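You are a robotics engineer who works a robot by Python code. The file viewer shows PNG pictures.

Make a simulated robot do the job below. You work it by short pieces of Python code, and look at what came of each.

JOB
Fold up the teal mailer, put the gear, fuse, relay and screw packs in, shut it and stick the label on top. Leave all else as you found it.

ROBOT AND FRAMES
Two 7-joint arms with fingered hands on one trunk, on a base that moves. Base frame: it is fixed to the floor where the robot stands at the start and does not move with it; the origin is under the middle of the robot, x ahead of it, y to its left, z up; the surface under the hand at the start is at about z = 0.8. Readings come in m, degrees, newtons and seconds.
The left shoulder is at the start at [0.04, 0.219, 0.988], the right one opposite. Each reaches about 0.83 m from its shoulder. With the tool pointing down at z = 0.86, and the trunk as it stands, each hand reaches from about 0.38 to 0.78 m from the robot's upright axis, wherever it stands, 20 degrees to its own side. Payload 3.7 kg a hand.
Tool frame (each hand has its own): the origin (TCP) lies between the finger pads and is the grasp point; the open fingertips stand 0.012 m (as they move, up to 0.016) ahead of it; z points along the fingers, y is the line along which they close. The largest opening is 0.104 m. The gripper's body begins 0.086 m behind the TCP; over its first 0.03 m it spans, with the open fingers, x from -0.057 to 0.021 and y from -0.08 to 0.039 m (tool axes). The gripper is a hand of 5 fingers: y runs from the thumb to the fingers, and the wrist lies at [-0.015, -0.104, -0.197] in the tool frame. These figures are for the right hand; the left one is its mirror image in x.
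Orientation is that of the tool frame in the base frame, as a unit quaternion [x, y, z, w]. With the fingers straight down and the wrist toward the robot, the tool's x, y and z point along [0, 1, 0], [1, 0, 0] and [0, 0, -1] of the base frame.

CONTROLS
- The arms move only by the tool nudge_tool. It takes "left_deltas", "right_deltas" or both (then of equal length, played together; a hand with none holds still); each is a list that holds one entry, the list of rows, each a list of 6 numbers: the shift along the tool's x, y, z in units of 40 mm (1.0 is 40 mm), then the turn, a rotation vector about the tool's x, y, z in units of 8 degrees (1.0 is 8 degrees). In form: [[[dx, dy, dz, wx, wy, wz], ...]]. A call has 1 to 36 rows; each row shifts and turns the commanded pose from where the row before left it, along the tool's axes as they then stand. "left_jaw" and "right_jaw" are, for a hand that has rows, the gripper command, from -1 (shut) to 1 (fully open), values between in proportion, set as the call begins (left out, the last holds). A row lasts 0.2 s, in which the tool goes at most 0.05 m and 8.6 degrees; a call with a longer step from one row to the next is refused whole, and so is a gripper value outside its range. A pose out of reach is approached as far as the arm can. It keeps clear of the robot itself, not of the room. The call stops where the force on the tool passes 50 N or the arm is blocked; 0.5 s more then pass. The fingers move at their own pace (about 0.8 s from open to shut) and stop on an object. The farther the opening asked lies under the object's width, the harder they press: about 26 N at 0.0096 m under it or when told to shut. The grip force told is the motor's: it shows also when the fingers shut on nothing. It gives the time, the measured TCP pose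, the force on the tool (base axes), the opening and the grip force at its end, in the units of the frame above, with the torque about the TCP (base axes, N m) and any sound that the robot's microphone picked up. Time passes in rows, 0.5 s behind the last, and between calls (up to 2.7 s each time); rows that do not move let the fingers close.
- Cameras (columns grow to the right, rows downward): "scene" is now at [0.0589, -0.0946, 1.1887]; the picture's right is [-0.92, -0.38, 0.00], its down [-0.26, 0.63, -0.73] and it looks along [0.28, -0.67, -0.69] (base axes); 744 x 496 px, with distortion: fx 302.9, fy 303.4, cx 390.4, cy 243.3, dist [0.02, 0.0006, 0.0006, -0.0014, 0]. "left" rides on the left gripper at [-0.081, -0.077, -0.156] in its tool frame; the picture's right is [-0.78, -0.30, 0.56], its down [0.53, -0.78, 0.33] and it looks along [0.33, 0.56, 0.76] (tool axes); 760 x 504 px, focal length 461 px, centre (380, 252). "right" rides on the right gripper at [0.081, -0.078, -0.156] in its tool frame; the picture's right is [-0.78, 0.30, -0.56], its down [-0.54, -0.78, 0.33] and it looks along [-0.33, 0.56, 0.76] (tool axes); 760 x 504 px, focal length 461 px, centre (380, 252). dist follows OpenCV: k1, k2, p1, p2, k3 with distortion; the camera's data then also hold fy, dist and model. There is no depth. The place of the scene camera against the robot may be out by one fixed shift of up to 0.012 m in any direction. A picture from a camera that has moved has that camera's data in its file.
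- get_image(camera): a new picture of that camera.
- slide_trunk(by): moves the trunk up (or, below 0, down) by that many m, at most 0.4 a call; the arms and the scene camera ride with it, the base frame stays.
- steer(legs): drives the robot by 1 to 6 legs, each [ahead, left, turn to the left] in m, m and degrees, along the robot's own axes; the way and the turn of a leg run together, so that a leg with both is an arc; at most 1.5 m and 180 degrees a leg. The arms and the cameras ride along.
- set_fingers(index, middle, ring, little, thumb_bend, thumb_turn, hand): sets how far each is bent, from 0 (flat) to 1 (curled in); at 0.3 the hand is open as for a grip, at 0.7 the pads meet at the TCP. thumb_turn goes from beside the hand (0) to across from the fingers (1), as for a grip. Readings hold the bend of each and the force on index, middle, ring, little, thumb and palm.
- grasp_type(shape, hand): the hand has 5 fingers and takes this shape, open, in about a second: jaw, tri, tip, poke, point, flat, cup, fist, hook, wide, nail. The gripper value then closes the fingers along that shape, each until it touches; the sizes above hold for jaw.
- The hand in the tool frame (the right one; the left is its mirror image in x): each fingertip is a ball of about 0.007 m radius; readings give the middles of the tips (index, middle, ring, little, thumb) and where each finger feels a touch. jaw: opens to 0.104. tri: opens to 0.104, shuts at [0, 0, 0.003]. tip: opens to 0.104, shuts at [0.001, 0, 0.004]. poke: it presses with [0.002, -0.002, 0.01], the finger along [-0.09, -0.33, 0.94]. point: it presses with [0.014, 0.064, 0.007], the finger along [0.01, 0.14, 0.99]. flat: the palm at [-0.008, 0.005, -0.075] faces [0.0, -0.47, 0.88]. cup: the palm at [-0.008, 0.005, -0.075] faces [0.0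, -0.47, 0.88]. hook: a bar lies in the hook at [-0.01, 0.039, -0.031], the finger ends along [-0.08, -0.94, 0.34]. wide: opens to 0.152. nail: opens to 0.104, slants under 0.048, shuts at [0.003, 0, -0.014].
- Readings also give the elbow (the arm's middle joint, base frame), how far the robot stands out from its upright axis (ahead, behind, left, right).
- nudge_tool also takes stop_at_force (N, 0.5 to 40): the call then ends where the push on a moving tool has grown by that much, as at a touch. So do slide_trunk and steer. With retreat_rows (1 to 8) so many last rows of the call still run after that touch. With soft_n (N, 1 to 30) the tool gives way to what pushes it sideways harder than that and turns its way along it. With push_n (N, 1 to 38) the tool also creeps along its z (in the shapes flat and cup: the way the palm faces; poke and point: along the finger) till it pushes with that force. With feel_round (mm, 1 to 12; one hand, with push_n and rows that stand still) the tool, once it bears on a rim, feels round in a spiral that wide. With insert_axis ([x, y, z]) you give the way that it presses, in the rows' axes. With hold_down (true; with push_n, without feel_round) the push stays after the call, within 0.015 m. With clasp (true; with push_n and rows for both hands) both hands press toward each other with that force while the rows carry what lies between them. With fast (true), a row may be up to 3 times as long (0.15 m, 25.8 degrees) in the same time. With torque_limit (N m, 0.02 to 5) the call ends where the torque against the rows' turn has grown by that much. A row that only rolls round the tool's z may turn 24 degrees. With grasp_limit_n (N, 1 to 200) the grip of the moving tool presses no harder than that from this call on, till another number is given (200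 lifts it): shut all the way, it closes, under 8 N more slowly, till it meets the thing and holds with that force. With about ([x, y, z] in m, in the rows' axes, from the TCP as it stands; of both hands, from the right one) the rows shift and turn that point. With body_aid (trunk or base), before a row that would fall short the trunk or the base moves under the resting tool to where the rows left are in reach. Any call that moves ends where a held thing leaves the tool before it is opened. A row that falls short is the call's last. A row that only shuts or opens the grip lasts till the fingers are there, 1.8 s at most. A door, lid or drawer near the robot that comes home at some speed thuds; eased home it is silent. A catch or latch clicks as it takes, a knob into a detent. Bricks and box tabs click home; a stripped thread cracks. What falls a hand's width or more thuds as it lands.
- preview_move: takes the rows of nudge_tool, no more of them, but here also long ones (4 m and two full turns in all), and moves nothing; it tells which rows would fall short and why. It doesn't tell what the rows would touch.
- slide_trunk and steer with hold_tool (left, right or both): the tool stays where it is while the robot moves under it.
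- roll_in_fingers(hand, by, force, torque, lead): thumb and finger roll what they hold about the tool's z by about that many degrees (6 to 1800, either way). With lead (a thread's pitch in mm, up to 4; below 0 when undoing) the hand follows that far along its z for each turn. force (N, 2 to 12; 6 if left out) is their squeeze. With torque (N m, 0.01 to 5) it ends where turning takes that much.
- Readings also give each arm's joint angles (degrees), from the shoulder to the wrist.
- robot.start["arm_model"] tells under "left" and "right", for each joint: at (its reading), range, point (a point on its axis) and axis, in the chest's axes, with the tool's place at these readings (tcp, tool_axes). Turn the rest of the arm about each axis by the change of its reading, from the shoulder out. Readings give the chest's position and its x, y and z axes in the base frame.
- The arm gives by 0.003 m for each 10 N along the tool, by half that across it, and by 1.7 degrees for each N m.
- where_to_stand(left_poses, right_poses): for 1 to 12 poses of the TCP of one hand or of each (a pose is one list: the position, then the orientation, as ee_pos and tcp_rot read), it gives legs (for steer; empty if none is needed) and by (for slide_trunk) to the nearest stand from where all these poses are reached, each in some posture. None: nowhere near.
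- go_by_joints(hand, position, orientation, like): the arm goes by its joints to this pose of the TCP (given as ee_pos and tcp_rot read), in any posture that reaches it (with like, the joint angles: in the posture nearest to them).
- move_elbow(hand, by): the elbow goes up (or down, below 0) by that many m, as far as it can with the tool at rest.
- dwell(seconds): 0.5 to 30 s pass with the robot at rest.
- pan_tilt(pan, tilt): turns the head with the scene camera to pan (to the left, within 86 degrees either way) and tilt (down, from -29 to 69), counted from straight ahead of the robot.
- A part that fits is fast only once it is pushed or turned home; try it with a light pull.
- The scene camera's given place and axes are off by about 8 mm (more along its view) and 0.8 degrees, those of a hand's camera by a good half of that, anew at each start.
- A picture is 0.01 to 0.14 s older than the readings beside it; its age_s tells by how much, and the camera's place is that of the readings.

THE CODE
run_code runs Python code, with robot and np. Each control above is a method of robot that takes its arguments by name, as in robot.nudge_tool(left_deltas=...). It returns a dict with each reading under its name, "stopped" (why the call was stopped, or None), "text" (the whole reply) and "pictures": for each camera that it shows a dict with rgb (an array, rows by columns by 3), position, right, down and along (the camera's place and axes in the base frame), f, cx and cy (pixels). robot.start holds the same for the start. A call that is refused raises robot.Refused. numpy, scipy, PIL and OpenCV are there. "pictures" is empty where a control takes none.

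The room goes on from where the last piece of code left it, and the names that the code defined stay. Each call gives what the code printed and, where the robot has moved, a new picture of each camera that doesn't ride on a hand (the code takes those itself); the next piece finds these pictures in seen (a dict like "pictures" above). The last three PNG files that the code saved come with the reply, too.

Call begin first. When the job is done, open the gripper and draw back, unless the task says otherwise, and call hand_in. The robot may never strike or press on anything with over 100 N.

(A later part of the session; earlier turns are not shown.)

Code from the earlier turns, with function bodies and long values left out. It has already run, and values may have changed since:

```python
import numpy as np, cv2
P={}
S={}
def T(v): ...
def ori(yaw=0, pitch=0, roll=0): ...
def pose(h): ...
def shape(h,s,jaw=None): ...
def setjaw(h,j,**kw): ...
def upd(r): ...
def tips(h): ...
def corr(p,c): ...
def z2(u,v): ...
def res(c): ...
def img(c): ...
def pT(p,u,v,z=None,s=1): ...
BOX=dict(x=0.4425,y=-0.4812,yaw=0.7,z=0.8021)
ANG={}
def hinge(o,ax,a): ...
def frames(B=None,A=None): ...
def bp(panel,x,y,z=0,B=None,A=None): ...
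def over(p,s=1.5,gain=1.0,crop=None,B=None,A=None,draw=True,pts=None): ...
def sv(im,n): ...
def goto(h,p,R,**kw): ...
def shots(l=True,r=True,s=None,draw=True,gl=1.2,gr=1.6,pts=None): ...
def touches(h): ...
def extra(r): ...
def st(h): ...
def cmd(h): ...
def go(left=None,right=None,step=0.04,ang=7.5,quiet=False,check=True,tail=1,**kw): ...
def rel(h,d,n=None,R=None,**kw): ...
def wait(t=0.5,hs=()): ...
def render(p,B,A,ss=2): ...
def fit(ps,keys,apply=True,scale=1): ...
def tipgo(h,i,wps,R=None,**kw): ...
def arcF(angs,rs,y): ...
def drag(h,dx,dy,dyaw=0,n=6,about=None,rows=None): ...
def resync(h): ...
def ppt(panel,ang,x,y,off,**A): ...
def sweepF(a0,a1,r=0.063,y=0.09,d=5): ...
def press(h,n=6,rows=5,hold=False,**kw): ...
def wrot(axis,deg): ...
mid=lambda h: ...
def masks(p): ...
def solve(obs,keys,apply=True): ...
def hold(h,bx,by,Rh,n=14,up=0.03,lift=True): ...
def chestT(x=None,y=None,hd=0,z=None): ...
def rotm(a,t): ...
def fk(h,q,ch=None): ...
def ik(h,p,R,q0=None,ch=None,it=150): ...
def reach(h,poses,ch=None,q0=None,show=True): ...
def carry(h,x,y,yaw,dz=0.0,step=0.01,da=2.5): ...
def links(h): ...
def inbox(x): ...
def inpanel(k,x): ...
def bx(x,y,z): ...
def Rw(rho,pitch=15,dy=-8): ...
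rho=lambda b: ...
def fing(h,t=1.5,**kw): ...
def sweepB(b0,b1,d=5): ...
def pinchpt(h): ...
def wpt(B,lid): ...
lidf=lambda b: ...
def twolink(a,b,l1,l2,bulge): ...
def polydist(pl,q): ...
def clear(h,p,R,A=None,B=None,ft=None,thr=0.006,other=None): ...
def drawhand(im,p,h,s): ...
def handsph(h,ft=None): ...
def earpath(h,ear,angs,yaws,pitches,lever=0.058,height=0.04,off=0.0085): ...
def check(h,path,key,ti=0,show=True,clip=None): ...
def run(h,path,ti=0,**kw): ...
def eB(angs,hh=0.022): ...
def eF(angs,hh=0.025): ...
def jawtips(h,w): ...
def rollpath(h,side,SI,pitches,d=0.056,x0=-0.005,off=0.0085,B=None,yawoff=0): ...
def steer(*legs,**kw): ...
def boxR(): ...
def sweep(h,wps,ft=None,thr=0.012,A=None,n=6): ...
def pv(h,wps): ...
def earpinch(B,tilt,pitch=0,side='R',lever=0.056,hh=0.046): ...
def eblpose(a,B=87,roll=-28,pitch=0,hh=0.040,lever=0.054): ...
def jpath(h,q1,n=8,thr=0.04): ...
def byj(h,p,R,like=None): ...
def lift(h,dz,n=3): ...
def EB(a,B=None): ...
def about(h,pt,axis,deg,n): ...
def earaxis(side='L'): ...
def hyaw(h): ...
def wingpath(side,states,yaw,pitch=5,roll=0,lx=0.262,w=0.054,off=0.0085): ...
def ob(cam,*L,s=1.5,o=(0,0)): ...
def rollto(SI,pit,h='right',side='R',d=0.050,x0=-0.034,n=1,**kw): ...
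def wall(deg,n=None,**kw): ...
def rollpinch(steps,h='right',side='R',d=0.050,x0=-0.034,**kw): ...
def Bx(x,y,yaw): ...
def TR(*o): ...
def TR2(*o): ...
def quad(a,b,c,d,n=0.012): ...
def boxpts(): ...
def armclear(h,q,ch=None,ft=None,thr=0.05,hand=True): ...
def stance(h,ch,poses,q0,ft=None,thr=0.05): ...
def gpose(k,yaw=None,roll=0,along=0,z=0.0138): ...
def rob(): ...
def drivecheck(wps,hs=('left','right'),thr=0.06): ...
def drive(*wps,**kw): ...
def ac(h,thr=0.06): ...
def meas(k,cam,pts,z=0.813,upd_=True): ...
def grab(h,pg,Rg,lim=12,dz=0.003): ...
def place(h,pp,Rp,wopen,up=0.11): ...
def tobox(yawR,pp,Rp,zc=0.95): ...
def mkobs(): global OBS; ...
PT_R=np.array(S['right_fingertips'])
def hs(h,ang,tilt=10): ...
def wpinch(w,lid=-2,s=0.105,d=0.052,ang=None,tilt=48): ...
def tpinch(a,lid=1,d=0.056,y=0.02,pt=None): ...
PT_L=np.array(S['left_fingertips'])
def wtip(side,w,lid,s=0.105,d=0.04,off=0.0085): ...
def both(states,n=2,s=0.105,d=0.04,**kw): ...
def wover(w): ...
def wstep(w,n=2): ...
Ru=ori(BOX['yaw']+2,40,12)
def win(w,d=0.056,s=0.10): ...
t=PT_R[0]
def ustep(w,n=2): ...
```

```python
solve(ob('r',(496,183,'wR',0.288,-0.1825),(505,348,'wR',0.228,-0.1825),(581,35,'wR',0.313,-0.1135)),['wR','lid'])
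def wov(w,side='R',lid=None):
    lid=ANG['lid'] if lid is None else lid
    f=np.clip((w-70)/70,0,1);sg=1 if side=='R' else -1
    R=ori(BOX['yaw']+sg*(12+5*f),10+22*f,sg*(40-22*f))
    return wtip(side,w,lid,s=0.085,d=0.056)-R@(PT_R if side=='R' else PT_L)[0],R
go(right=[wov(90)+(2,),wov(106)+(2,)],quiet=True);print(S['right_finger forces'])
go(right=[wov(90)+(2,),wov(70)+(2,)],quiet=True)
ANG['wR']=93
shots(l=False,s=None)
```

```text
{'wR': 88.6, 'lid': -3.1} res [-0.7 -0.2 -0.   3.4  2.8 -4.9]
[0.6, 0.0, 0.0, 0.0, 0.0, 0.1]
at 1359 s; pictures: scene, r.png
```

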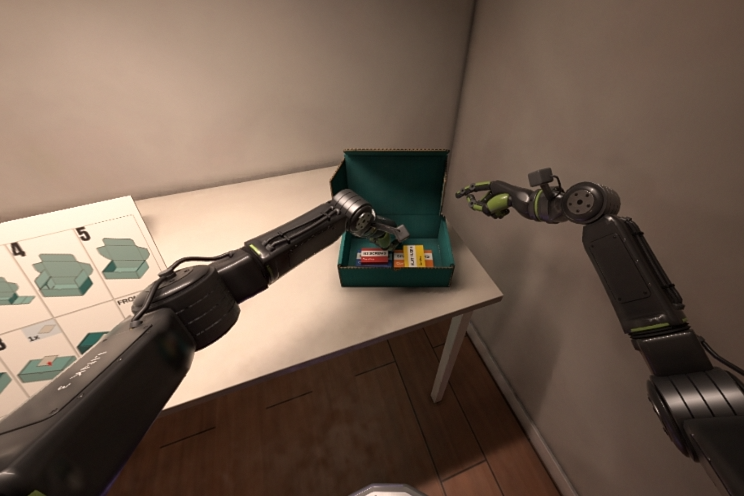

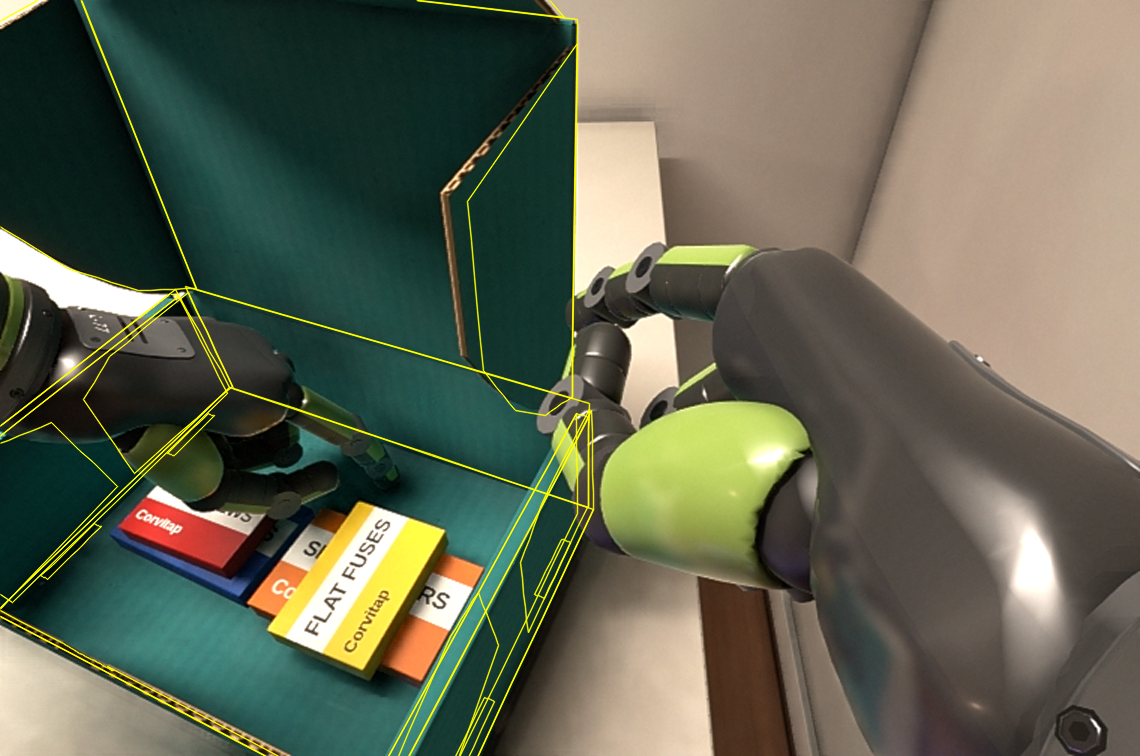

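```python
solve(ob('r',(445,192,'wR',0.288,-0.1825),(463,356,'wR',0.228,-0.1825),(573,46,'wR',0.313,-0.1135)),['wR','lid'])
for z in (0.012,0.016):
    print([np.round(inbox(pT(P['r'],(u+.5)/1.5-.5,(v+.5)/1.5-.5,z=BOX['z']+z)),4) for u,v in ((483,565),(419,680))])
for w in (95,100,106): print(w,np.round(inbox(ppt('wR',w,0.26,-0.1825,0,lid=93)),4))
```

```text
{'wR': 100.0, 'lid': -3.5} res [-0.8 -0.2 -0.3  3.   3.4 -2.8]
[array([ 0.0251, -0.0904,  0.012 ]), array([-0.0338, -0.0905,  0.012 ])]
[array([ 0.0233, -0.0919,  0.016 ]), array([-0.0348, -0.092 ,  0.016 ])]
95 [-0.0129 -0.1075  0.0102]
100 [-0.0129 -0.1015  0.0109]
106 [-0.0129 -0.0945  0.0126]
at 1359 s; pictures: none, as the robot has not moved
```

```python
rel('right',boxR()@np.array([-0.06,-0.01,0.02]))
lift('left',0.10)
mkobs()
print(inbox(pose('left')[0]+pose('left')[1]@PT_L[0]))
shots(l=True,r=False,s=(250,560,100,330))
```

```text
R p[ 0.3078 -0.6815  0.9737] err[ 0.6 -0.1 -0.4] z[ 0.25  0.61 -0.75] y[ 0.96 -0.23  0.14] F[-0.6 -0.5 -0.5] w0.0958 ff[0.1, 0.0, 0.0, 0.0, 0.0, 0.1] el[-0.11 -0.78  0.97] q[34, 37, -18, 98, 68, -63, 28]
L p[ 0.4477 -0.5232  0.9038] z[-0.06  0.07 -1.  ] y[ 0.68 -0.73 -0.09] F[-0.1 -0.6  0. ] w0.0959 ff[0.0, 0.0, 0.0, 0.1, 0.0, 0.0] el[ 0.24 -0.2   1.09] q[73, 12, -68, 60, 57, -65, 17]
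[ 0.0557 -0.0127  0.0959]
at 1362 s; pictures: scene, l.png, s.png
```

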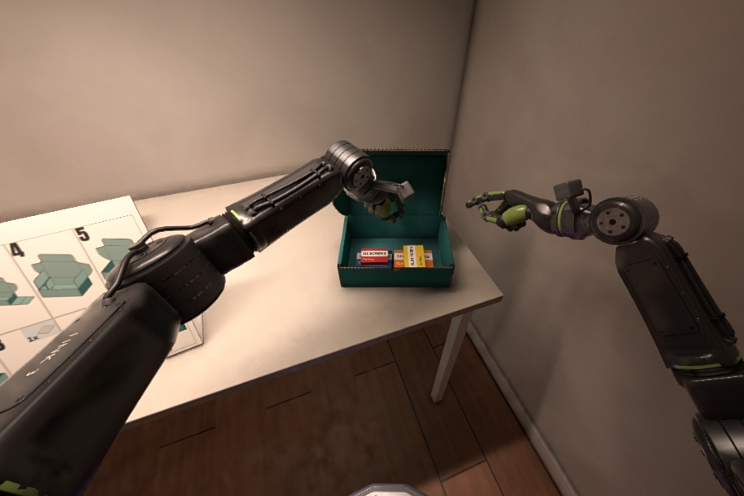

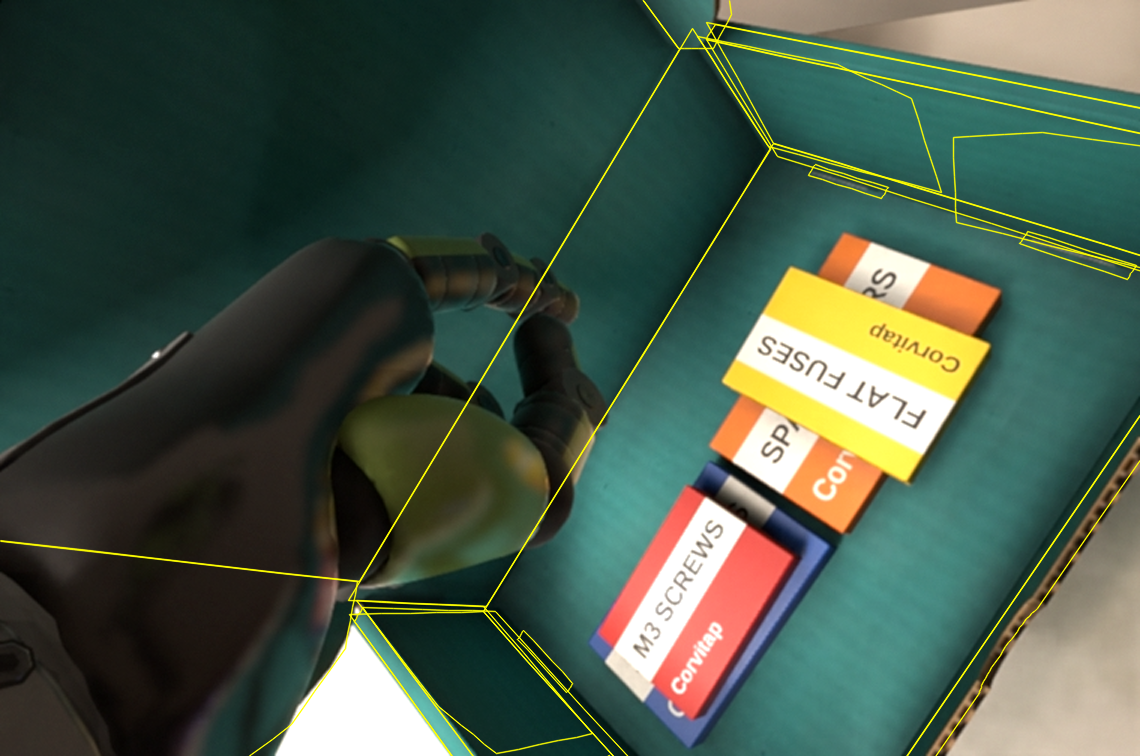

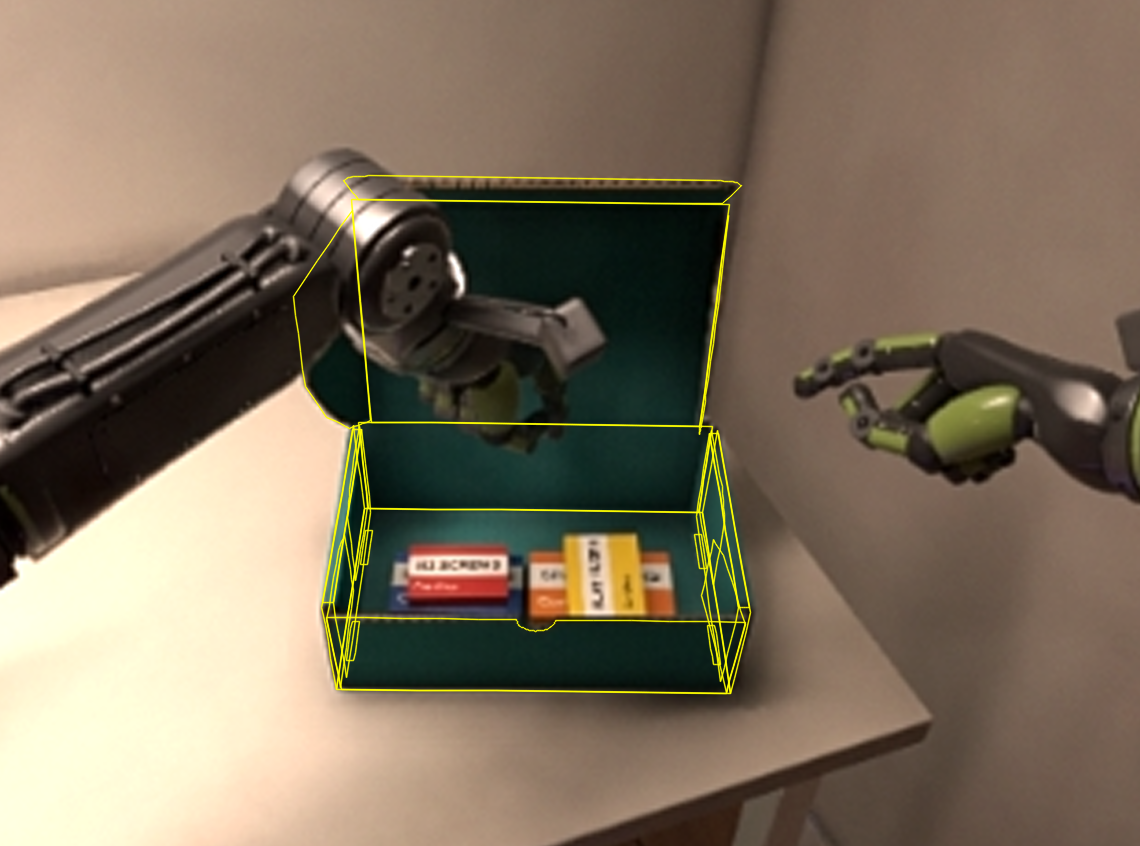

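```python
print([np.round(inbox(pT(P['l'],u,v,z=BOX['z']+0.026,s=1.5)),4) for u,v in ((790,267),(989,342),(910,481),(723,381))])
print([np.round(inbox(pT(P['l'],u,v,z=BOX['z']+0.014,s=1.5)),4) for u,v in ((844,234),(1000,290),(846,531),(711,446))])
```

```text
[array([ 0.0307, -0.0714,  0.026 ]), array([-0.0403, -0.0741,  0.026 ]), array([-0.0434, -0.0245,  0.026 ]), array([ 0.029 , -0.0223,  0.026 ])]
[array([ 0.0249, -0.0937,  0.014 ]), array([-0.0321, -0.0943,  0.014 ]), array([-0.0333,  0.0002,  0.014 ]), array([0.0243, 0.0012, 0.014 ])]
at 1362 s; pictures: none, as the robot has not moved
```

```python
tl=PT_L[0];tr=PT_R[0]
pL,RLw=wov(52,'L')
Rc=cmd('left')[1]
wpl=[(bx(-0.02,0.0,0.12)-Rc@tl,Rc),(bx(-0.04,0.12,0.16)-RLw@tl,RLw),(bx(-0.02,0.175,0.17)-RLw@tl,RLw),(pL,RLw)]
print(sweep('left',wpl,thr=0.02),pv('left',wpl))
go(left=wpl);ac('left',0.1)
for yw,pt in ((10,-3),(20,-3),(20,0),(30,-5)):
    Rp=ori(BOX['yaw']+yw,pt)
    wpr=[(bx(-0.03,-0.10,0.15)-Rp@tr,Rp),(bx(0.0,-0.045,0.11)-Rp@tr,Rp),(bx(0.0,-0.045,0.033)-Rp@tr,Rp)]
    print(yw,pt,sweep('right',wpr,thr=0.02),pv('right',wpr))
shots(l=True,r=False,s=None)
```

```text
{'f0/wL': (12, 3)} every row is in reach
L p[ 0.4857 -0.3849  0.955 ] err[0.2 0.6 2.1] z[-0.18 -0.63 -0.75] y[ 0.9  -0.42  0.14] F[ 0.8  0.4 -0.3] w0.0959 ff[0.1, 0.1, 0.1, 0.0, 0.1, 0.1] el[ 0.21 -0.02  1.04] q[55, 42, -48, 78, 85, -44, 22]
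   arm left {'fore/card': 66, 'wrist/card': 74, 'hand/box': 17}
10 -3 {'f3/rR': (3, 2), 'f3/IR': (3, 2), 'th/F': (1, 2), 'thenar/F': (-2, 2), 'f2/eFR': (15, 2), 'f3/eFR': (1, 2), 'f3/SR': (9, 2), 'f2/rR': (17, 2), 'f2/IR': (17, 2)} every row is in reach
20 -3 {'f2/eFR': (8, 2), 'f3/SR': (4, 2), 'f2/rR': (10, 2), 'f3/rR': (-2, 2), 'f2/IR': (10, 2), 'f3/IR': (-2, 2), 'th/F': (4, 2), 'thenar/F': (1, 2), 'f3/eFR': (-2, 2), 'f2/SR': (16, 2)} every row is in reach
20 0 {'th/F': (-1, 2), 'thenar/F': (-4, 2), 'f2/eFR': (7, 2), 'f3/eFR': (-5, 2), 'f3/SR': (3, 2), 'f2/rR': (9, 2), 'f3/rR': (-3, 2), 'f2/IR': (9, 2), 'f3/IR': (-3, 2), 'f2/SR': (15, 2)} every row is in reach
30 -5 {'palm/wR': (12, 2), 'f2/wR': (18, 2), 'f3/wR': (19, 2), 'f2/eFR': (4, 2), 'f2/SR': (12, 2), 'f3/SR': (2, 2), 'f2/rR': (6, 2), 'f3/rR': (-4, 2), 'f2/IR': (6, 2), 'f3/IR': (-4, 2), 'thenar/F': (9, 2), 'f3/eFR': (3, 2), 'th/F': (12, 2), 'f1/eFR': (18, 2), 'f3/eBR': (17, 2), 'thenar/rR': (20, 2), 'f1/rR': (19, 2), 'thenar/IR': (20, 2), 'f1/IR': (19, 2)} every row is in reach
at 1365 s; pictures: scene, l.png
```

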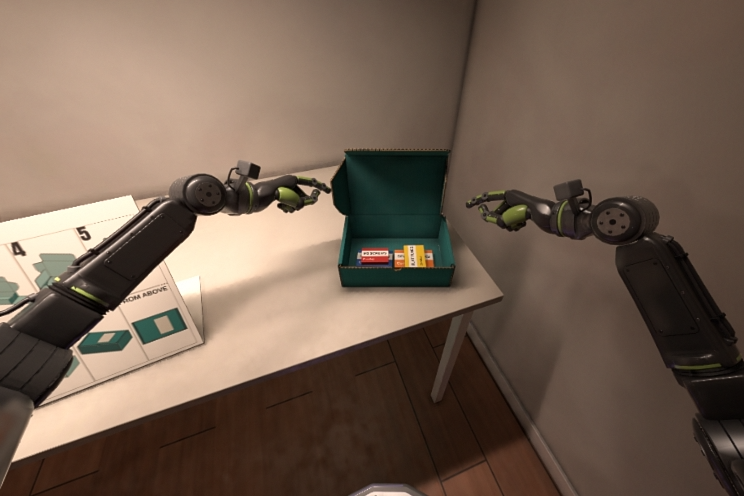

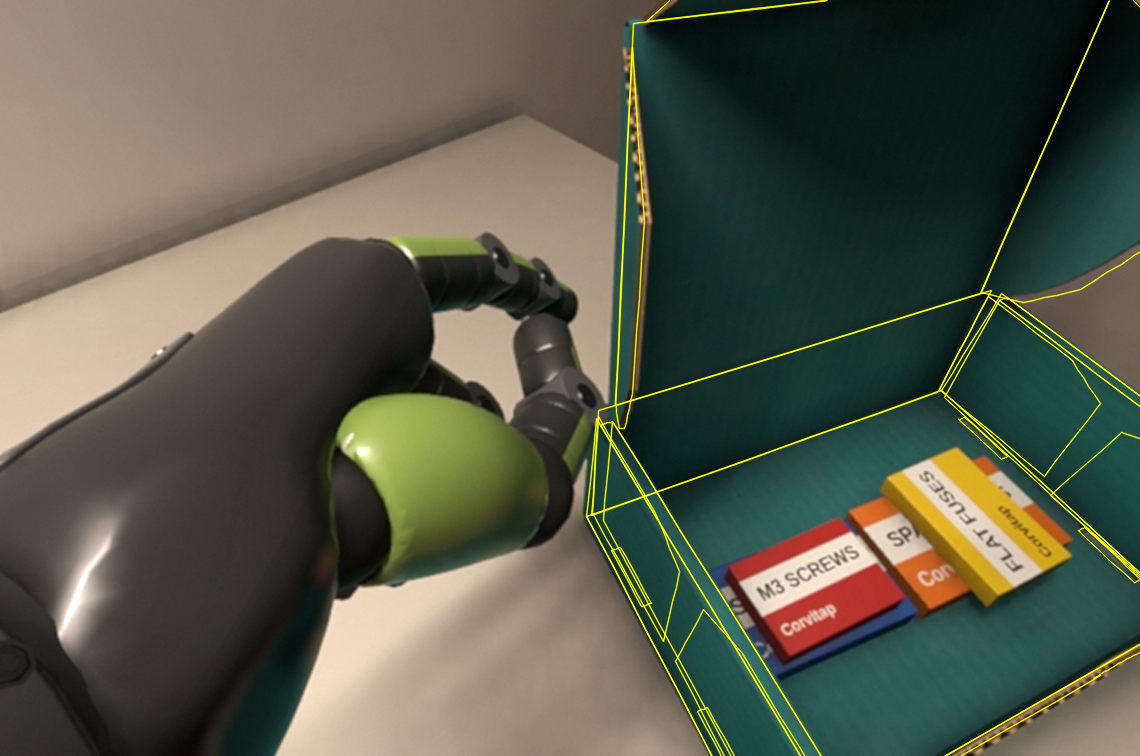

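```python
res=[]
for (x,y,z) in ((0.052,0.0,0.008),(0.052,0.02,0.008),(0.052,-0.015,0.008),(0.012,-0.035,0.033),(0.0,0.05,0.033)):
  for yw in (0,10,20,30,40):
    for pt in (-12,-6,0):
      for rl in (-8,0,8):
        Rp=ori(BOX['yaw']+yw,pt,rl);p=bx(x,y,z)-Rp@tr
        c={}
        for tk in (100,125):
            for k,v in clear('right',p,Rp,A={'tuck':tk,'wL':120},thr=0.05).items():
                if 'base' in k or 'table' in k or 'OTHER' in k: continue
                c[k]=min(v,c.get(k,99))
        k=min(c,key=c.get);res.append((c[k],k,(x,y,z),yw,pt,rl))
res.sort(key=lambda r:-r[0])
for pos in set(r[2] for r in res):
    for r in [r for r in res if r[2]==pos][:4]: print(r)
```

```text
(23, 'f0/B', (0.052, -0.015, 0.008), 0, 0, -8)
(23, 'f0/B', (0.052, -0.015, 0.008), 0, 0, 0)
(23, 'f0/B', (0.052, -0.015, 0.008), 10, 0, -8)
(23, 'f0/B', (0.052, -0.015, 0.008), 10, 0, 0)
(23, 'f0/B', (0.052, 0.02, 0.008), 0, 0, -8)
(23, 'f0/B', (0.052, 0.02, 0.008), 0, 0, 0)
(23, 'f0/B', (0.052, 0.02, 0.008), 0, 0, 8)
(23, 'f0/B', (0.052, 0.02, 0.008), 10, 0, -8)
(21, 'thenar/F', (0.012, -0.035, 0.033), 0, -12, -8)
(20, 'f3/eFR', (0.012, -0.035, 0.033), 0, -12, 0)
(20, 'thenar/F', (0.012, -0.035, 0.033), 10, -12, -8)
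(19, 'palm/wR', (0.012, -0.035, 0.033), 20, -12, -8)
(31, 'thenar/F', (0.0, 0.05, 0.033), 40, -12, 8)
(27, 'thenar/F', (0.0, 0.05, 0.033), 40, -12, 0)
(23, 'thenar/F', (0.0, 0.05, 0.033), 30, -12, 8)
(22, 'thenar/F', (0.0, 0.05, 0.033), 40, -6, 8)
(23, 'f0/B', (0.052, 0.0, 0.008), 0, 0, -8)
(23, 'f0/B', (0.052, 0.0, 0.008), 0, 0, 0)
(23, 'f0/B', (0.052, 0.0, 0.008), 0, 0, 8)
(23, 'f0/B', (0.052, 0.0, 0.008), 10, 0, -8)
at 1365 s; pictures: none, as the robot has not moved
```

```python
Rp=ori(BOX['yaw']+12,-4,0)
wpr=[(bx(-0.03,-0.09,0.16)-Rp@tr,Rp),(bx(0.01,0.003,0.11)-Rp@tr,Rp),(bx(0.052,0.003,0.06)-Rp@tr,Rp),(bx(0.052,0.003,0.016)-Rp@tr,Rp,4)]
print(sweep('right',wpr,thr=0.02),pv('right',wpr))
go(right=wpr)
press('right',10,rows=6,hold=True)
print(inbox(pose('right')[0]+pose('right')[1]@tr))
shots(l=True,r=True,s=None)
```

```text
{'f0/base': (9, 3), 'table:f0': (11, 3)} every row is in reach
R p[ 0.4195 -0.5696  0.8218] err[ 1.3 -1.9 -1. ] z[-0.07  0.01 -1.  ] y[ 0.99 -0.12 -0.07] F[ 0.9  0.2 -0.4] w0.0958 ff[0.0, 0.0, 0.0, 0.0, 0.0, 0.1] el[ 0.05 -0.67  1.01] q[56, 7, -53, 62, 29, -68, 30]
R p[ 0.4227 -0.5682  0.8119] z[-0.04  0.01 -1.  ] y[ 0.99 -0.12 -0.05] F[-3.7 -0.8  8.9] w0.0958 ff[9.2, 0.1, 0.0, 0.0, 0.0, 0.0] el[ 0.05 -0.66  1.  ] q[55, 7, -54, 61, 28, -65, 31]
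     touch [(0, array([0.0143, 0.0662, 0.0053]), array([ 0.4899, -0.562 ,  0.8037]))]
[0.0564 0.0041 0.0067]
at 1371 s; pictures: scene, l.png, r.png
```

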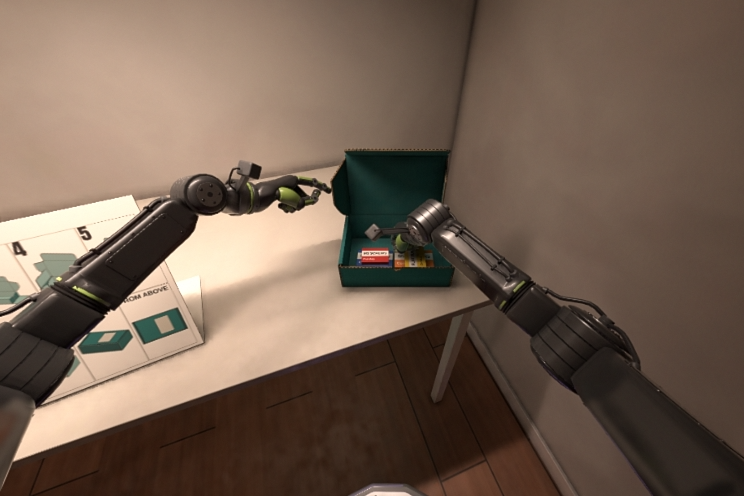

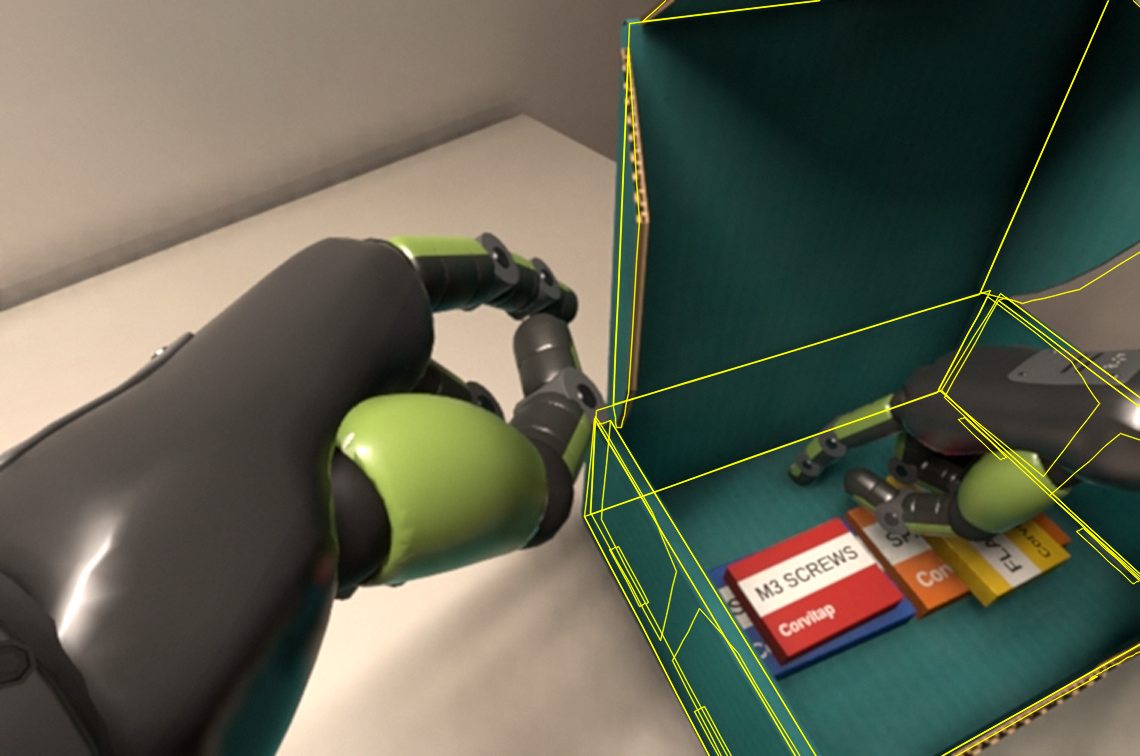

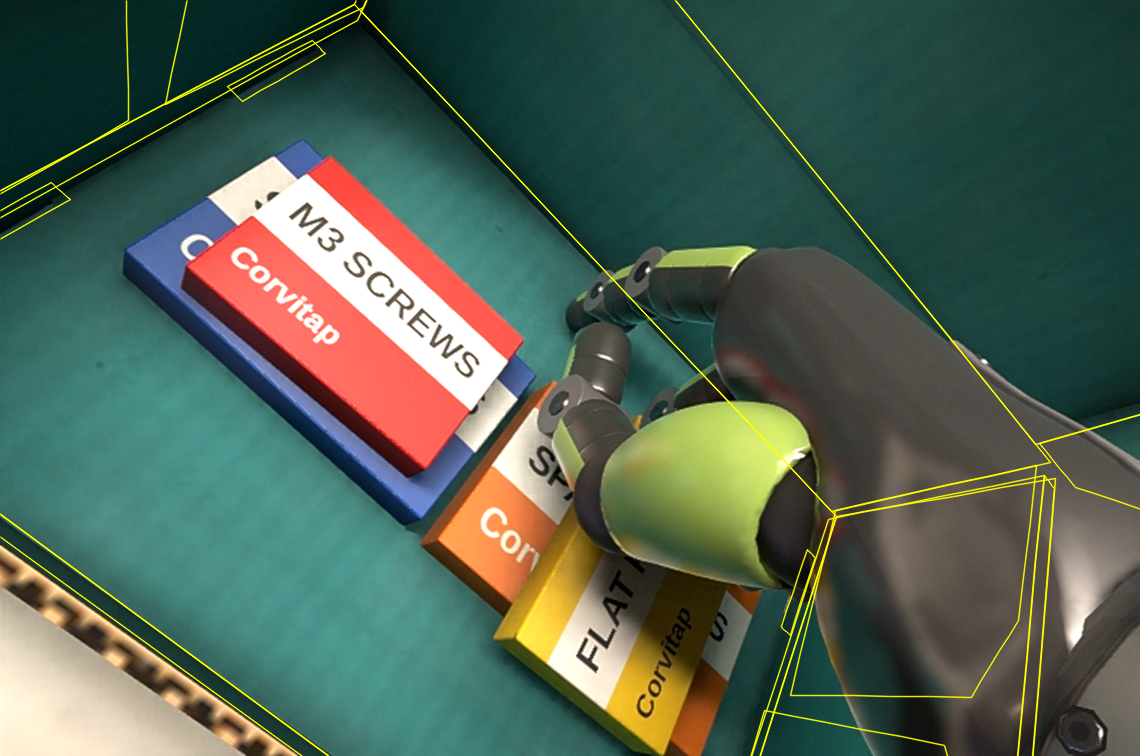

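```python
def lstep(w,n=2):
    r=go(left=[wov(w,'L')+(n,)],quiet=True)
    p,R=pose('left');tt=[np.round(inbox(p+R@np.array(x)),4) for x in (S.get('left_touch') or []) if isinstance(x,(list,tuple,np.ndarray)) and len(x)==3]
    print(w,'F',np.round(boxR().T@T(S['left_wrist_force']),1),S['left_finger forces'],'R',S['right_finger forces'][0],tt,r['stopped'])
print(sweep('left',[wov(w,'L') for w in (70,90,110,122)],A={'wL':125},thr=0.02))
for w in (70,85,100,110,118): lstep(w)
wait(3);print(S['left_finger forces'])
for w in (105,95,85,62): lstep(w)
ANG['wL']=92
shots(l=True,r=False,s=(300,520,120,320))
```

```text
{'f0/wL': (4, 3)}
70 F [-0.5  0.1  0.2] [0.5, 0.1, 0.0, 0.0, 0.0, 0.0] R 8.9 [array([0.044 , 0.1349, 0.1696])] None
85 F [ 0.7  1.2 -0.8] [1.1, 0.0, 0.1, 0.0, 0.1, 0.0] R 9.3 [array([0.0456, 0.1203, 0.1692])] None
100 F [1.1 2.5 0.4] [1.7, 0.0, 0.1, 0.0, 0.1, 0.0] R 9.0 [array([0.0461, 0.1051, 0.1716])] None
110 F [-0.3  1.1 -0.6] [1.5, 0.0, 0.0, 0.0, 0.1, 0.1] R 10.0 [array([0.0438, 0.0952, 0.1718])] None
118 F [-0.7  2.   0. ] [2.0, 0.1, 0.1, 0.0, 0.0, 0.1] R 9.9 [array([0.0454, 0.0861, 0.1706])] None
[1.2, 0.0, 0.1, 0.0, 0.0, 0.1]
105 F [-0.9 -0.   0.5] [0.7, 0.0, 0.0, 0.1, 0.0, 0.0] R 10.0 [array([0.045 , 0.1001, 0.1684])] None
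95 F [ 0.2  0.8 -0.3] [0.2, 0.0, 0.1, 0.0, 0.0, 0.0] R 9.8 [array([0.0427, 0.1088, 0.1706])] None
85 F [-0.4  0.  -0.4] [0.0, 0.1, 0.0, 0.0, 0.0, 0.0] R 10.0 [] None
62 F [-0.   0.4 -0.2] [0.0, 0.0, 0.0, 0.0, 0.1, 0.0] R 10.0 [] None
at 1384 s; pictures: scene, l.png, s.png
```

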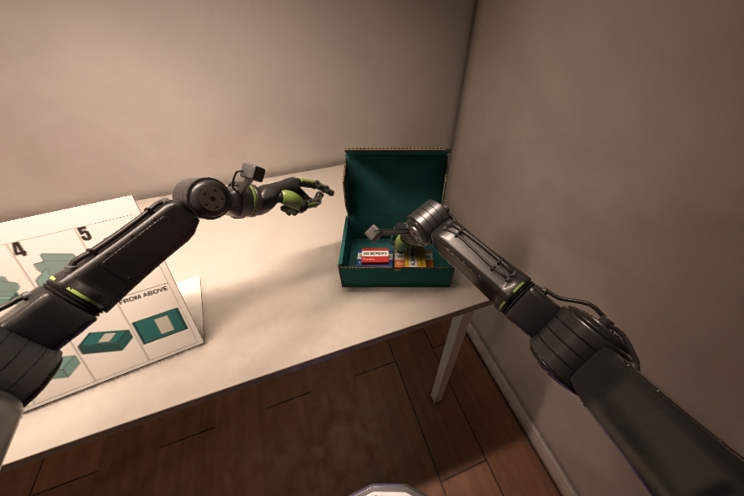

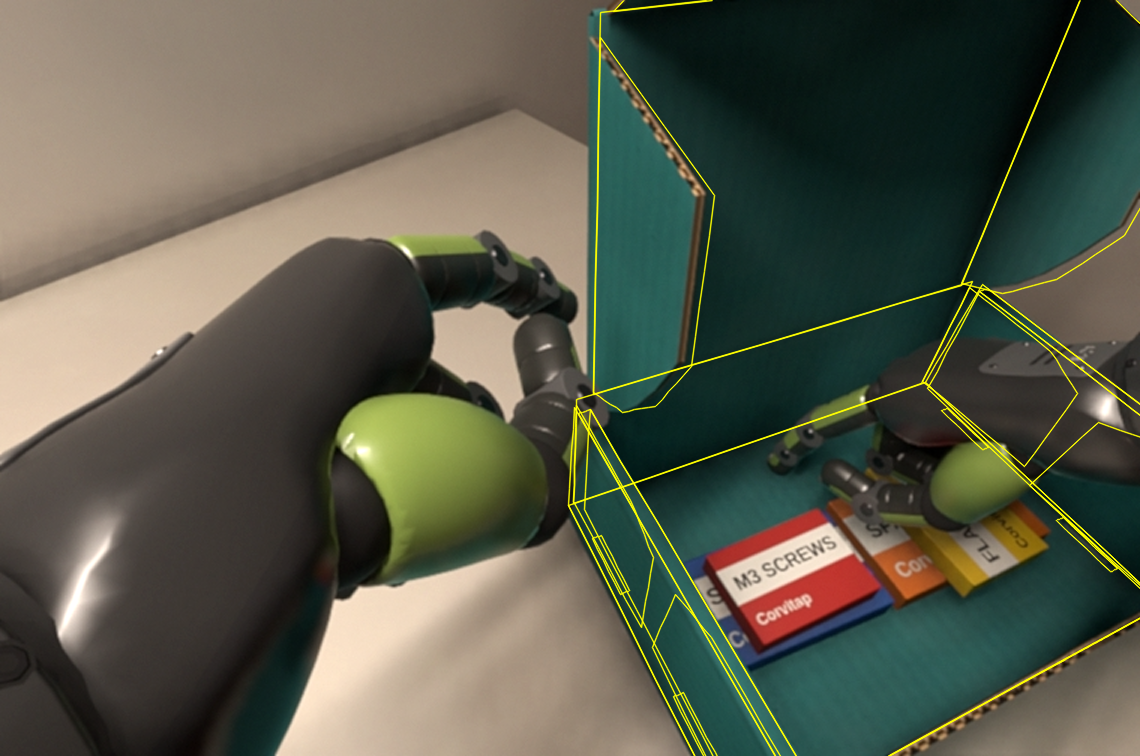

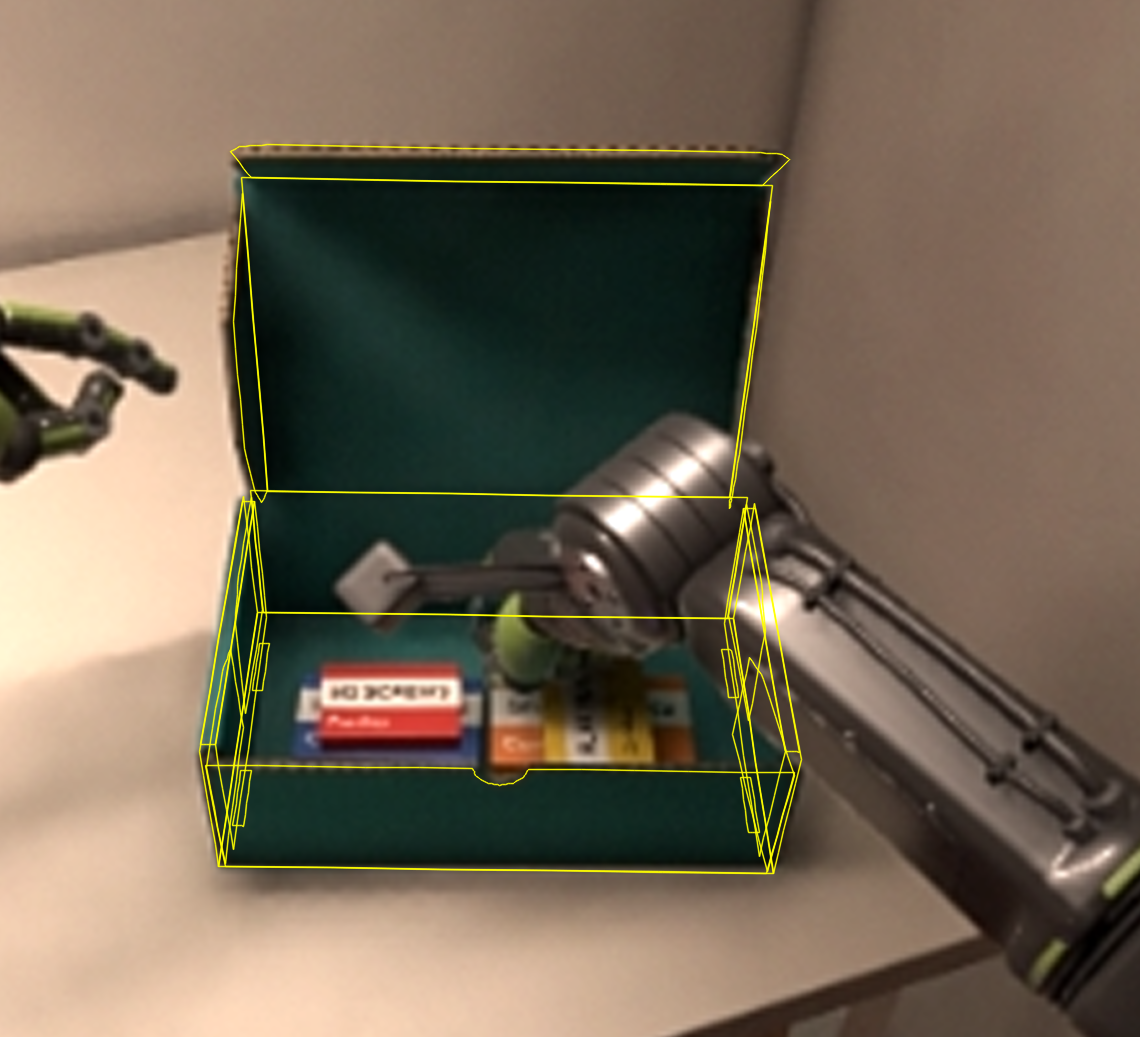

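```python
for w in (90,108): lstep(w)
wait(1.5)
for w in (98,90,62): lstep(w)
ANG['wL']=95
shots(l=True,r=False,s=None)
def tov(k,lid=None,y=0.03,d=0.058,side='L',R=None):
    lid=ANG['lid'] if lid is None else lid
    sg=1 if side=='L' else -1
    if R is None:
        f=np.clip((k-58)/70,0,1);R=ori(BOX['yaw']-sg*25,25+20*f,-sg*10)
    return ppt('tuck',k,0.32+d,y,-0.0095,lid=lid)-R@(PT_L if side=='L' else PT_R)[0],R
for k in (45,60,80,100,115,128):
    p,R=tov(k);print(k,np.round(inbox(p+R@tl),3),clear('left',p,R,A={'tuck':k},thr=0.02))
```

```text
90 F [0.2 0.4 0.3] [0.2, 0.0, 0.0, 0.0, 0.1, 0.0] R 9.8 [] None
108 F [ 0.8  0.8 -0.1] [1.0, 0.0, 0.0, 0.0, 0.0, 0.1] R 10.2 [array([0.0449, 0.0995, 0.1699])] None
98 F [ 0.8 -0.2 -0.5] [0.3, 0.0, 0.0, 0.0, 0.0, 0.0] R 9.7 [] None
90 F [-0.5  0.4  0.6] [0.3, 0.0, 0.0, 0.0, 0.1, 0.1] R 9.6 [array([0.0448, 0.116 , 0.1704])] None
62 F [-0.3 -0.4 -0.3] [0.0, 0.0, 0.0, 0.0, 0.1, 0.1] R 10.0 [] None
45 [0.075 0.03  0.288] {'f2/tuck': 5, 'th/tuck': 13, 'f0/tuck': 1, 'f3/tuck': 10, 'f1/tuck': 4}
60 [0.063 0.03  0.279] {'f2/tuck': 4, 'th/tuck': 14, 'f0/tuck': 1, 'f3/tuck': 11, 'f1/tuck': 4}
80 [0.051 0.03  0.262] {'f2/tuck': 6, 'th/tuck': 16, 'f0/tuck': 1, 'f3/tuck': 13, 'f1/tuck': 6}
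100 [0.046 0.03  0.243] {'f2/tuck': 9, 'f0/tuck': 1, 'f3/tuck': 16, 'f1/tuck': 9}
115 [0.046 0.03  0.227] {'f2/tuck': 13, 'f0/tuck': 1, 'f3/tuck': 18, 'f1/tuck': 12, 'f2/wL': 18, 'f3/wL': 13}
128 [0.05  0.03  0.215] {'f2/tuck': 16, 'f0/tuck': 1, 'f1/tuck': 15, 'f2/wL': 15, 'f3/wL': 8}
at 1391 s; pictures: scene, l.png
```

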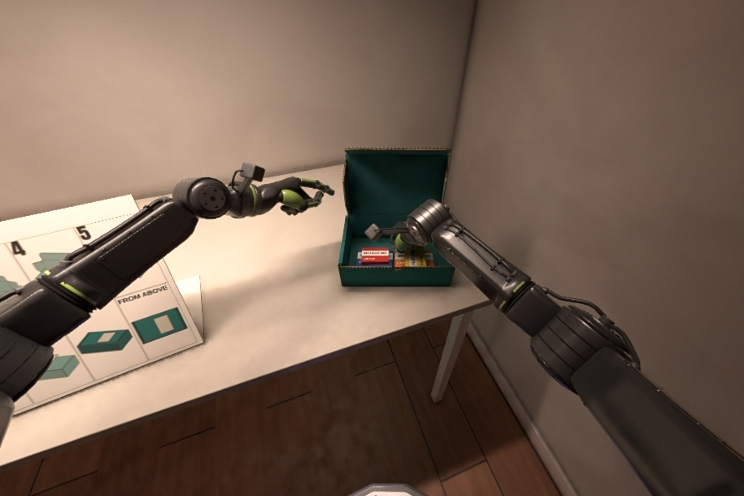

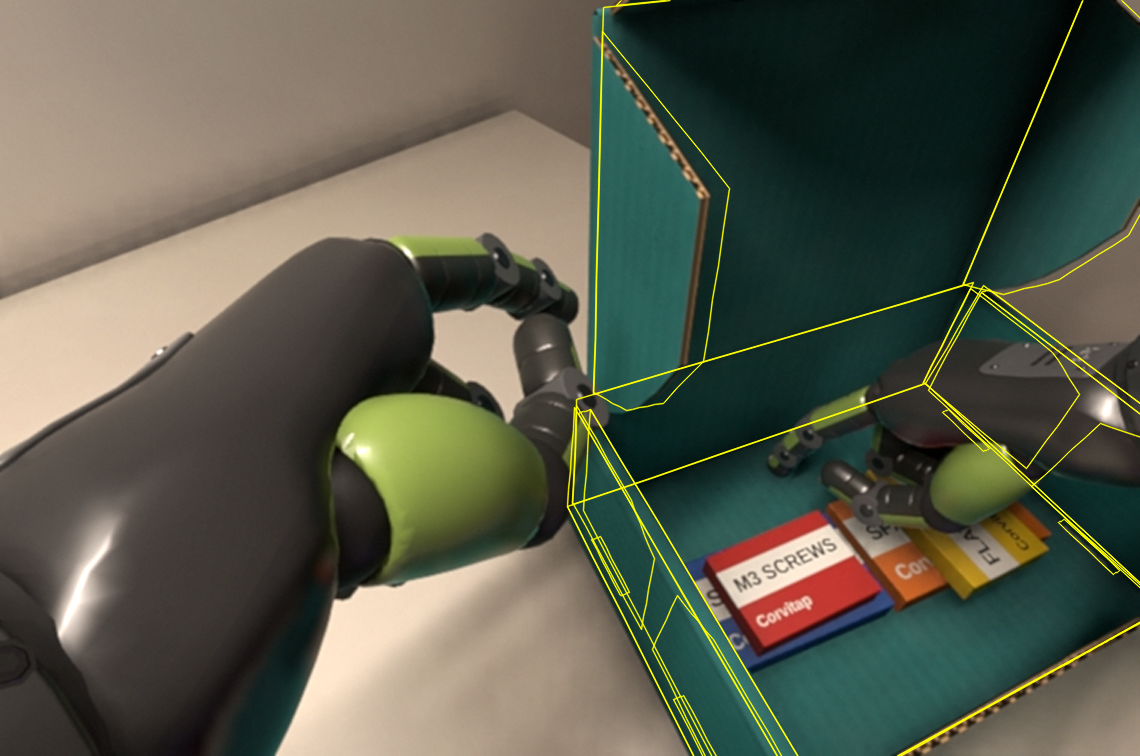

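```python
print(rob(),chestT())
ANG['wL']=90
def lpt(lid,y=0.03,s=0.147,off=0.0095): return ppt('lid',lid,0.161+s,y,-off)
q0=S['left_joint angles']
for yw,pt,rl in ((-70,0,0),(-70,15,0),(-60,10,0),(-60,20,10),(-50,10,0),(-45,0,-15),(-80,25,10),(-30,0,-30),(-20,0,-40)):
    R=ori(BOX['yaw']+yw,pt,rl);p=lpt(-3.5,off=0.012)-R@tl
    up=p+[0,0,0.06]
    print(yw,pt,rl,clear('left',p,R,thr=0.012),pv('left',[(cmd('left')[0]+[0,0,0.15],cmd('left')[1]),(up,R),(p,R)])[:150])
```

```text
(np.float64(-0.16406844428680947), np.float64(-0.33285078577240296), -19.2) (array([-0.1638, -0.3341,  1.173 ]), array([[ 0.9446,  0.3284,  0.0019],
       [-0.3284,  0.9446,  0.0006],
       [-0.0017, -0.0012,  1.    ]]))
-70 0 0 {'th/lid': 6, 'f0/lid': 2, 'th/tuck': -5, 'f0/tuck': 2, 'thenar/tuck': 4} left hand would fall short: row 11, 12, 13, 14 (row 11: the arm is stretched; short by 0.014 m and 7.0 degrees; no clear posture reaches the last pose
-70 15 0 {'th/lid': -1, 'f0/lid': 1, 'thenar/lid': 9, 'f1/lid': 8, 'th/tuck': -8, 'f0/tuck': 1, 'thenar/tuck': -4, 'f1/tuck': 8, 'th/wL': 8, 'thenar/wL': 10} left hand would fall short: row 12, 13, 14 (row 12: the arm is stretched; short by 0.014 m and 6.0 degrees; no clear posture reaches the last pose fro
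-60 10 0 {'th/lid': 5, 'f0/lid': 1, 'f1/lid': 3, 'th/tuck': -8, 'f0/tuck': 1, 'thenar/tuck': -11, 'f1/tuck': 3} left hand would fall short: row 12, 13 (row 12: the arm is stretched; short by 0.01 m and 4.0 degrees; no clear posture reaches the last pose from her
-60 20 10 {'f2/lid': 7, 'th/lid': 6, 'f0/lid': -3, 'f1/lid': -2, 'f2/tuck': 7, 'th/tuck': 1, 'f0/tuck': -3, 'palm/tuck': 8, 'thenar/tuck': -6, 'f1/tuck': -3, 'th/wL': 7, 'thenar/wL': 5} every row is in reach
-50 10 0 {'f2/lid': 5, 'th/lid': 9, 'f0/lid': 0, 'f1/lid': -2, 'f2/tuck': 5, 'th/tuck': -4, 'f0/tuck': 0, 'thenar/tuck': -14, 'f1/tuck': -3} every row is in reach
-45 0 -15 {'f2/lid': 5, 'th/lid': 9, 'f0/lid': 4, 'f1/lid': 0, 'f2/tuck': 5, 'th/tuck': -11, 'f0/tuck': 4, 'thenar/tuck': -12, 'f1/tuck': 0} left hand would fall short: row 10, 11 (row 10: the arm is stretched; short by 0.013 m and 5.0 degrees; no clear posture reaches the last pose from he
-80 25 10 {'th/lid': -10, 'f0/lid': -1, 'thenar/lid': -1, 'f1/lid': 11, 'th/tuck': -4, 'f0/tuck': -1, 'thenar/tuck': 3, 'f1/tuck': 11, 'th/wL': -9, 'thenar/wL': -1} left hand would fall short: row 12, 13, 14, 15 (row 12: the arm is stretched; short by 0.01 m and 5.0 degrees; no clear posture reaches the last pose 
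-30 0 -30 {'f2/lid': -8, 'th/lid': 9, 'f0/lid': 4, 'f3/lid': -7, 'f1/lid': -6, 'f2/tuck': -8, 'th/tuck': -6, 'f0/tuck': 5, 'thenar/tuck': -14, 'f3/tuck': -4, 'f1/tuck': -8, 'f2/wL': 5, 'f3/wL': -5} left hand would fall short: row 8 (row 8: the arm is stretched; short by 0.013 m and 3.0 degrees; no clear posture reaches the last pose from here; it
-20 0 -40 {'f2/lid': -7, 'th/lid': 9, 'f0/lid': 4, 'palm/lid': 8, 'f3/lid': -2, 'f1/lid': -3, 'f2/tuck': -10, 'th/tuck': -7, 'f0/tuck': 4, 'palm/tuck': 8, 'thenar/tuck': -15, 'f3/tuck': 5, 'f1/tuck': -7, 'f2/wL': 1, 'f3/wL': -8} every row is in reach
at 1391 s; pictures: scene
```

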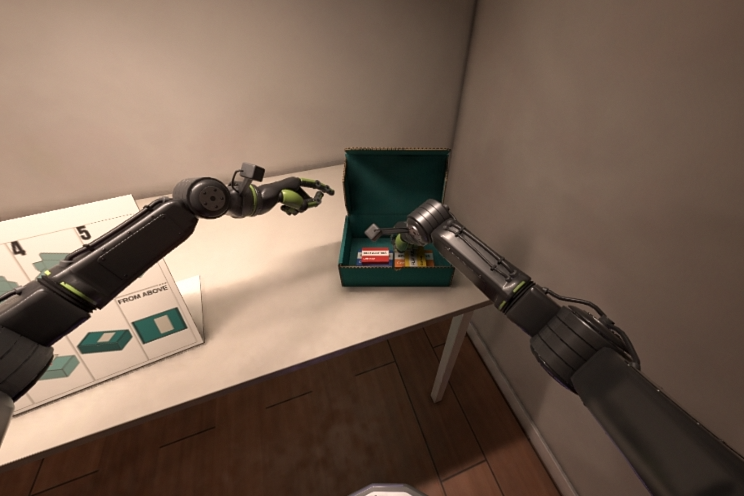

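```python
JL=np.array([[0.006,0.059,0.003],[-0.011,0.059,0.004],[-0.028,0.06,0],[-0.043,0.057,-0.019],[0,-0.06,0.002]])*[-1,1,1]
for yw,pt,y in ((-15,0,0.02),(-15,-8,0.02),(-25,-5,0.02),(-25,-10,0.01),(-35,-10,0.01)):
    R=ori(BOX['yaw']+yw,pt,0)
    print(yw,pt,y,pv('left',[(cmd('left')[0]+[0,0,0.15],cmd('left')[1]),(lpt(-3.5,y,off=0.016)-R@JL[0]+[0,0,0.06],R),(lpt(-3.5,y,off=0.016)-R@JL[0],R)])[:100])
    for lid in (-3.5,12,25):
        p=lpt(lid,y)-R@JL[0]
        print('   ',lid,clear('left',p,R,A={'lid':lid},ft=JL,thr=0.012))
for lid in (10,15,20,25,30,35): print(lid,{k:v for k,v in clear('right',*pose('right'),A={'lid':lid},thr=0.025).items() if k.split('/')[-1] in('lid','tuck','wR','wL')})
```

```text
-15 0 0.02 every row is in reach
    -3.5 {'f2/lid': 9, 'f0/lid': -1, 'f1/lid': 6, 'f2/tuck': 9, 'f0/tuck': -1, 'thenar/tuck': 10, 'f1/tuck': 6}
    12 {'f2/lid': 12, 'f0/lid': 1, 'f1/lid': 6, 'th/tuck': 12, 'f0/tuck': 3, 'thenar/tuck': 9, 'f1/tuck': 9}
    25 {'f2/lid': 12, 'f0/lid': 1, 'f1/lid': 5, 'f0/tuck': 4, 'f1/tuck': 10}
-15 -8 0.02 left hand would fall short: row 10 (row 10: the arm is stretched; short by 0.008 m and 2.0 degrees; 
    -3.5 {'f2/lid': 10, 'f0/lid': 1, 'f1/lid': 6, 'f2/tuck': 10, 'th/tuck': 12, 'f0/tuck': 1, 'thenar/tuck': 9, 'f1/tuck': 7}
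    12 {'f2/lid': 12, 'f0/lid': 2, 'f1/lid': 6, 'f0/tuck': 4, 'f1/tuck': 10}
    25 {'f2/lid': 12, 'f0/lid': 1, 'f1/lid': 5, 'f0/tuck': 6, 'f1/tuck': 11}
-25 -5 0.02 left hand would fall short: row 11 (row 11: the arm is stretched; short by 0.004 m and 1.0 degrees; 
    -3.5 {'f0/lid': 0, 'f1/lid': 9, 'th/tuck': 7, 'f0/tuck': 0, 'thenar/tuck': 4, 'f1/tuck': 9}
    12 {'f0/lid': 2, 'f1/lid': 8, 'th/tuck': 8, 'f0/tuck': 3, 'thenar/tuck': 11, 'f1/tuck': 12}
    25 {'f0/lid': 1, 'f1/lid': 8, 'th/tuck': 10, 'f0/tuck': 5}
-25 -10 0.01 left hand would fall short: row 11 (row 11: the arm is stretched; short by 0.022 m and 7.0 degrees; 
    -3.5 {'f0/lid': 1, 'f1/lid': 9, 'th/tuck': 7, 'f0/tuck': 1, 'thenar/tuck': 4, 'f1/tuck': 10}
    12 {'f0/lid': 1, 'f1/lid': 8, 'th/tuck': 10, 'f0/tuck': 4}
    25 {'f0/lid': 1, 'f1/lid': 8, 'th/tuck': 10, 'f0/tuck': 6}
-35 -10 0.01 left hand would fall short: row 11, 12 (row 11: the arm is stretched; short by 0.012 m and 5.0 degre
    -3.5 {'f0/lid': 1, 'f1/lid': 11, 'th/tuck': 0, 'f0/tuck': 1, 'thenar/tuck': 0}
    12 {'f0/lid': 1, 'f1/lid': 11, 'th/tuck': 1, 'f0/tuck': 4}
    25 {'f0/lid': 1, 'f1/lid': 10, 'th/tuck': -1, 'f0/tuck': 6}
10 {}
15 {}
20 {'wrist/tuck': 24}
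25 {'wrist/tuck': 6}
30 {'flange/tuck': 20, 'wrist/tuck': -12}
35 {'palm/lid': 24, 'flange/tuck': 6, 'cam/tuck': 22, 'wrist/tuck': -28}
at 1391 s; pictures: scene
```

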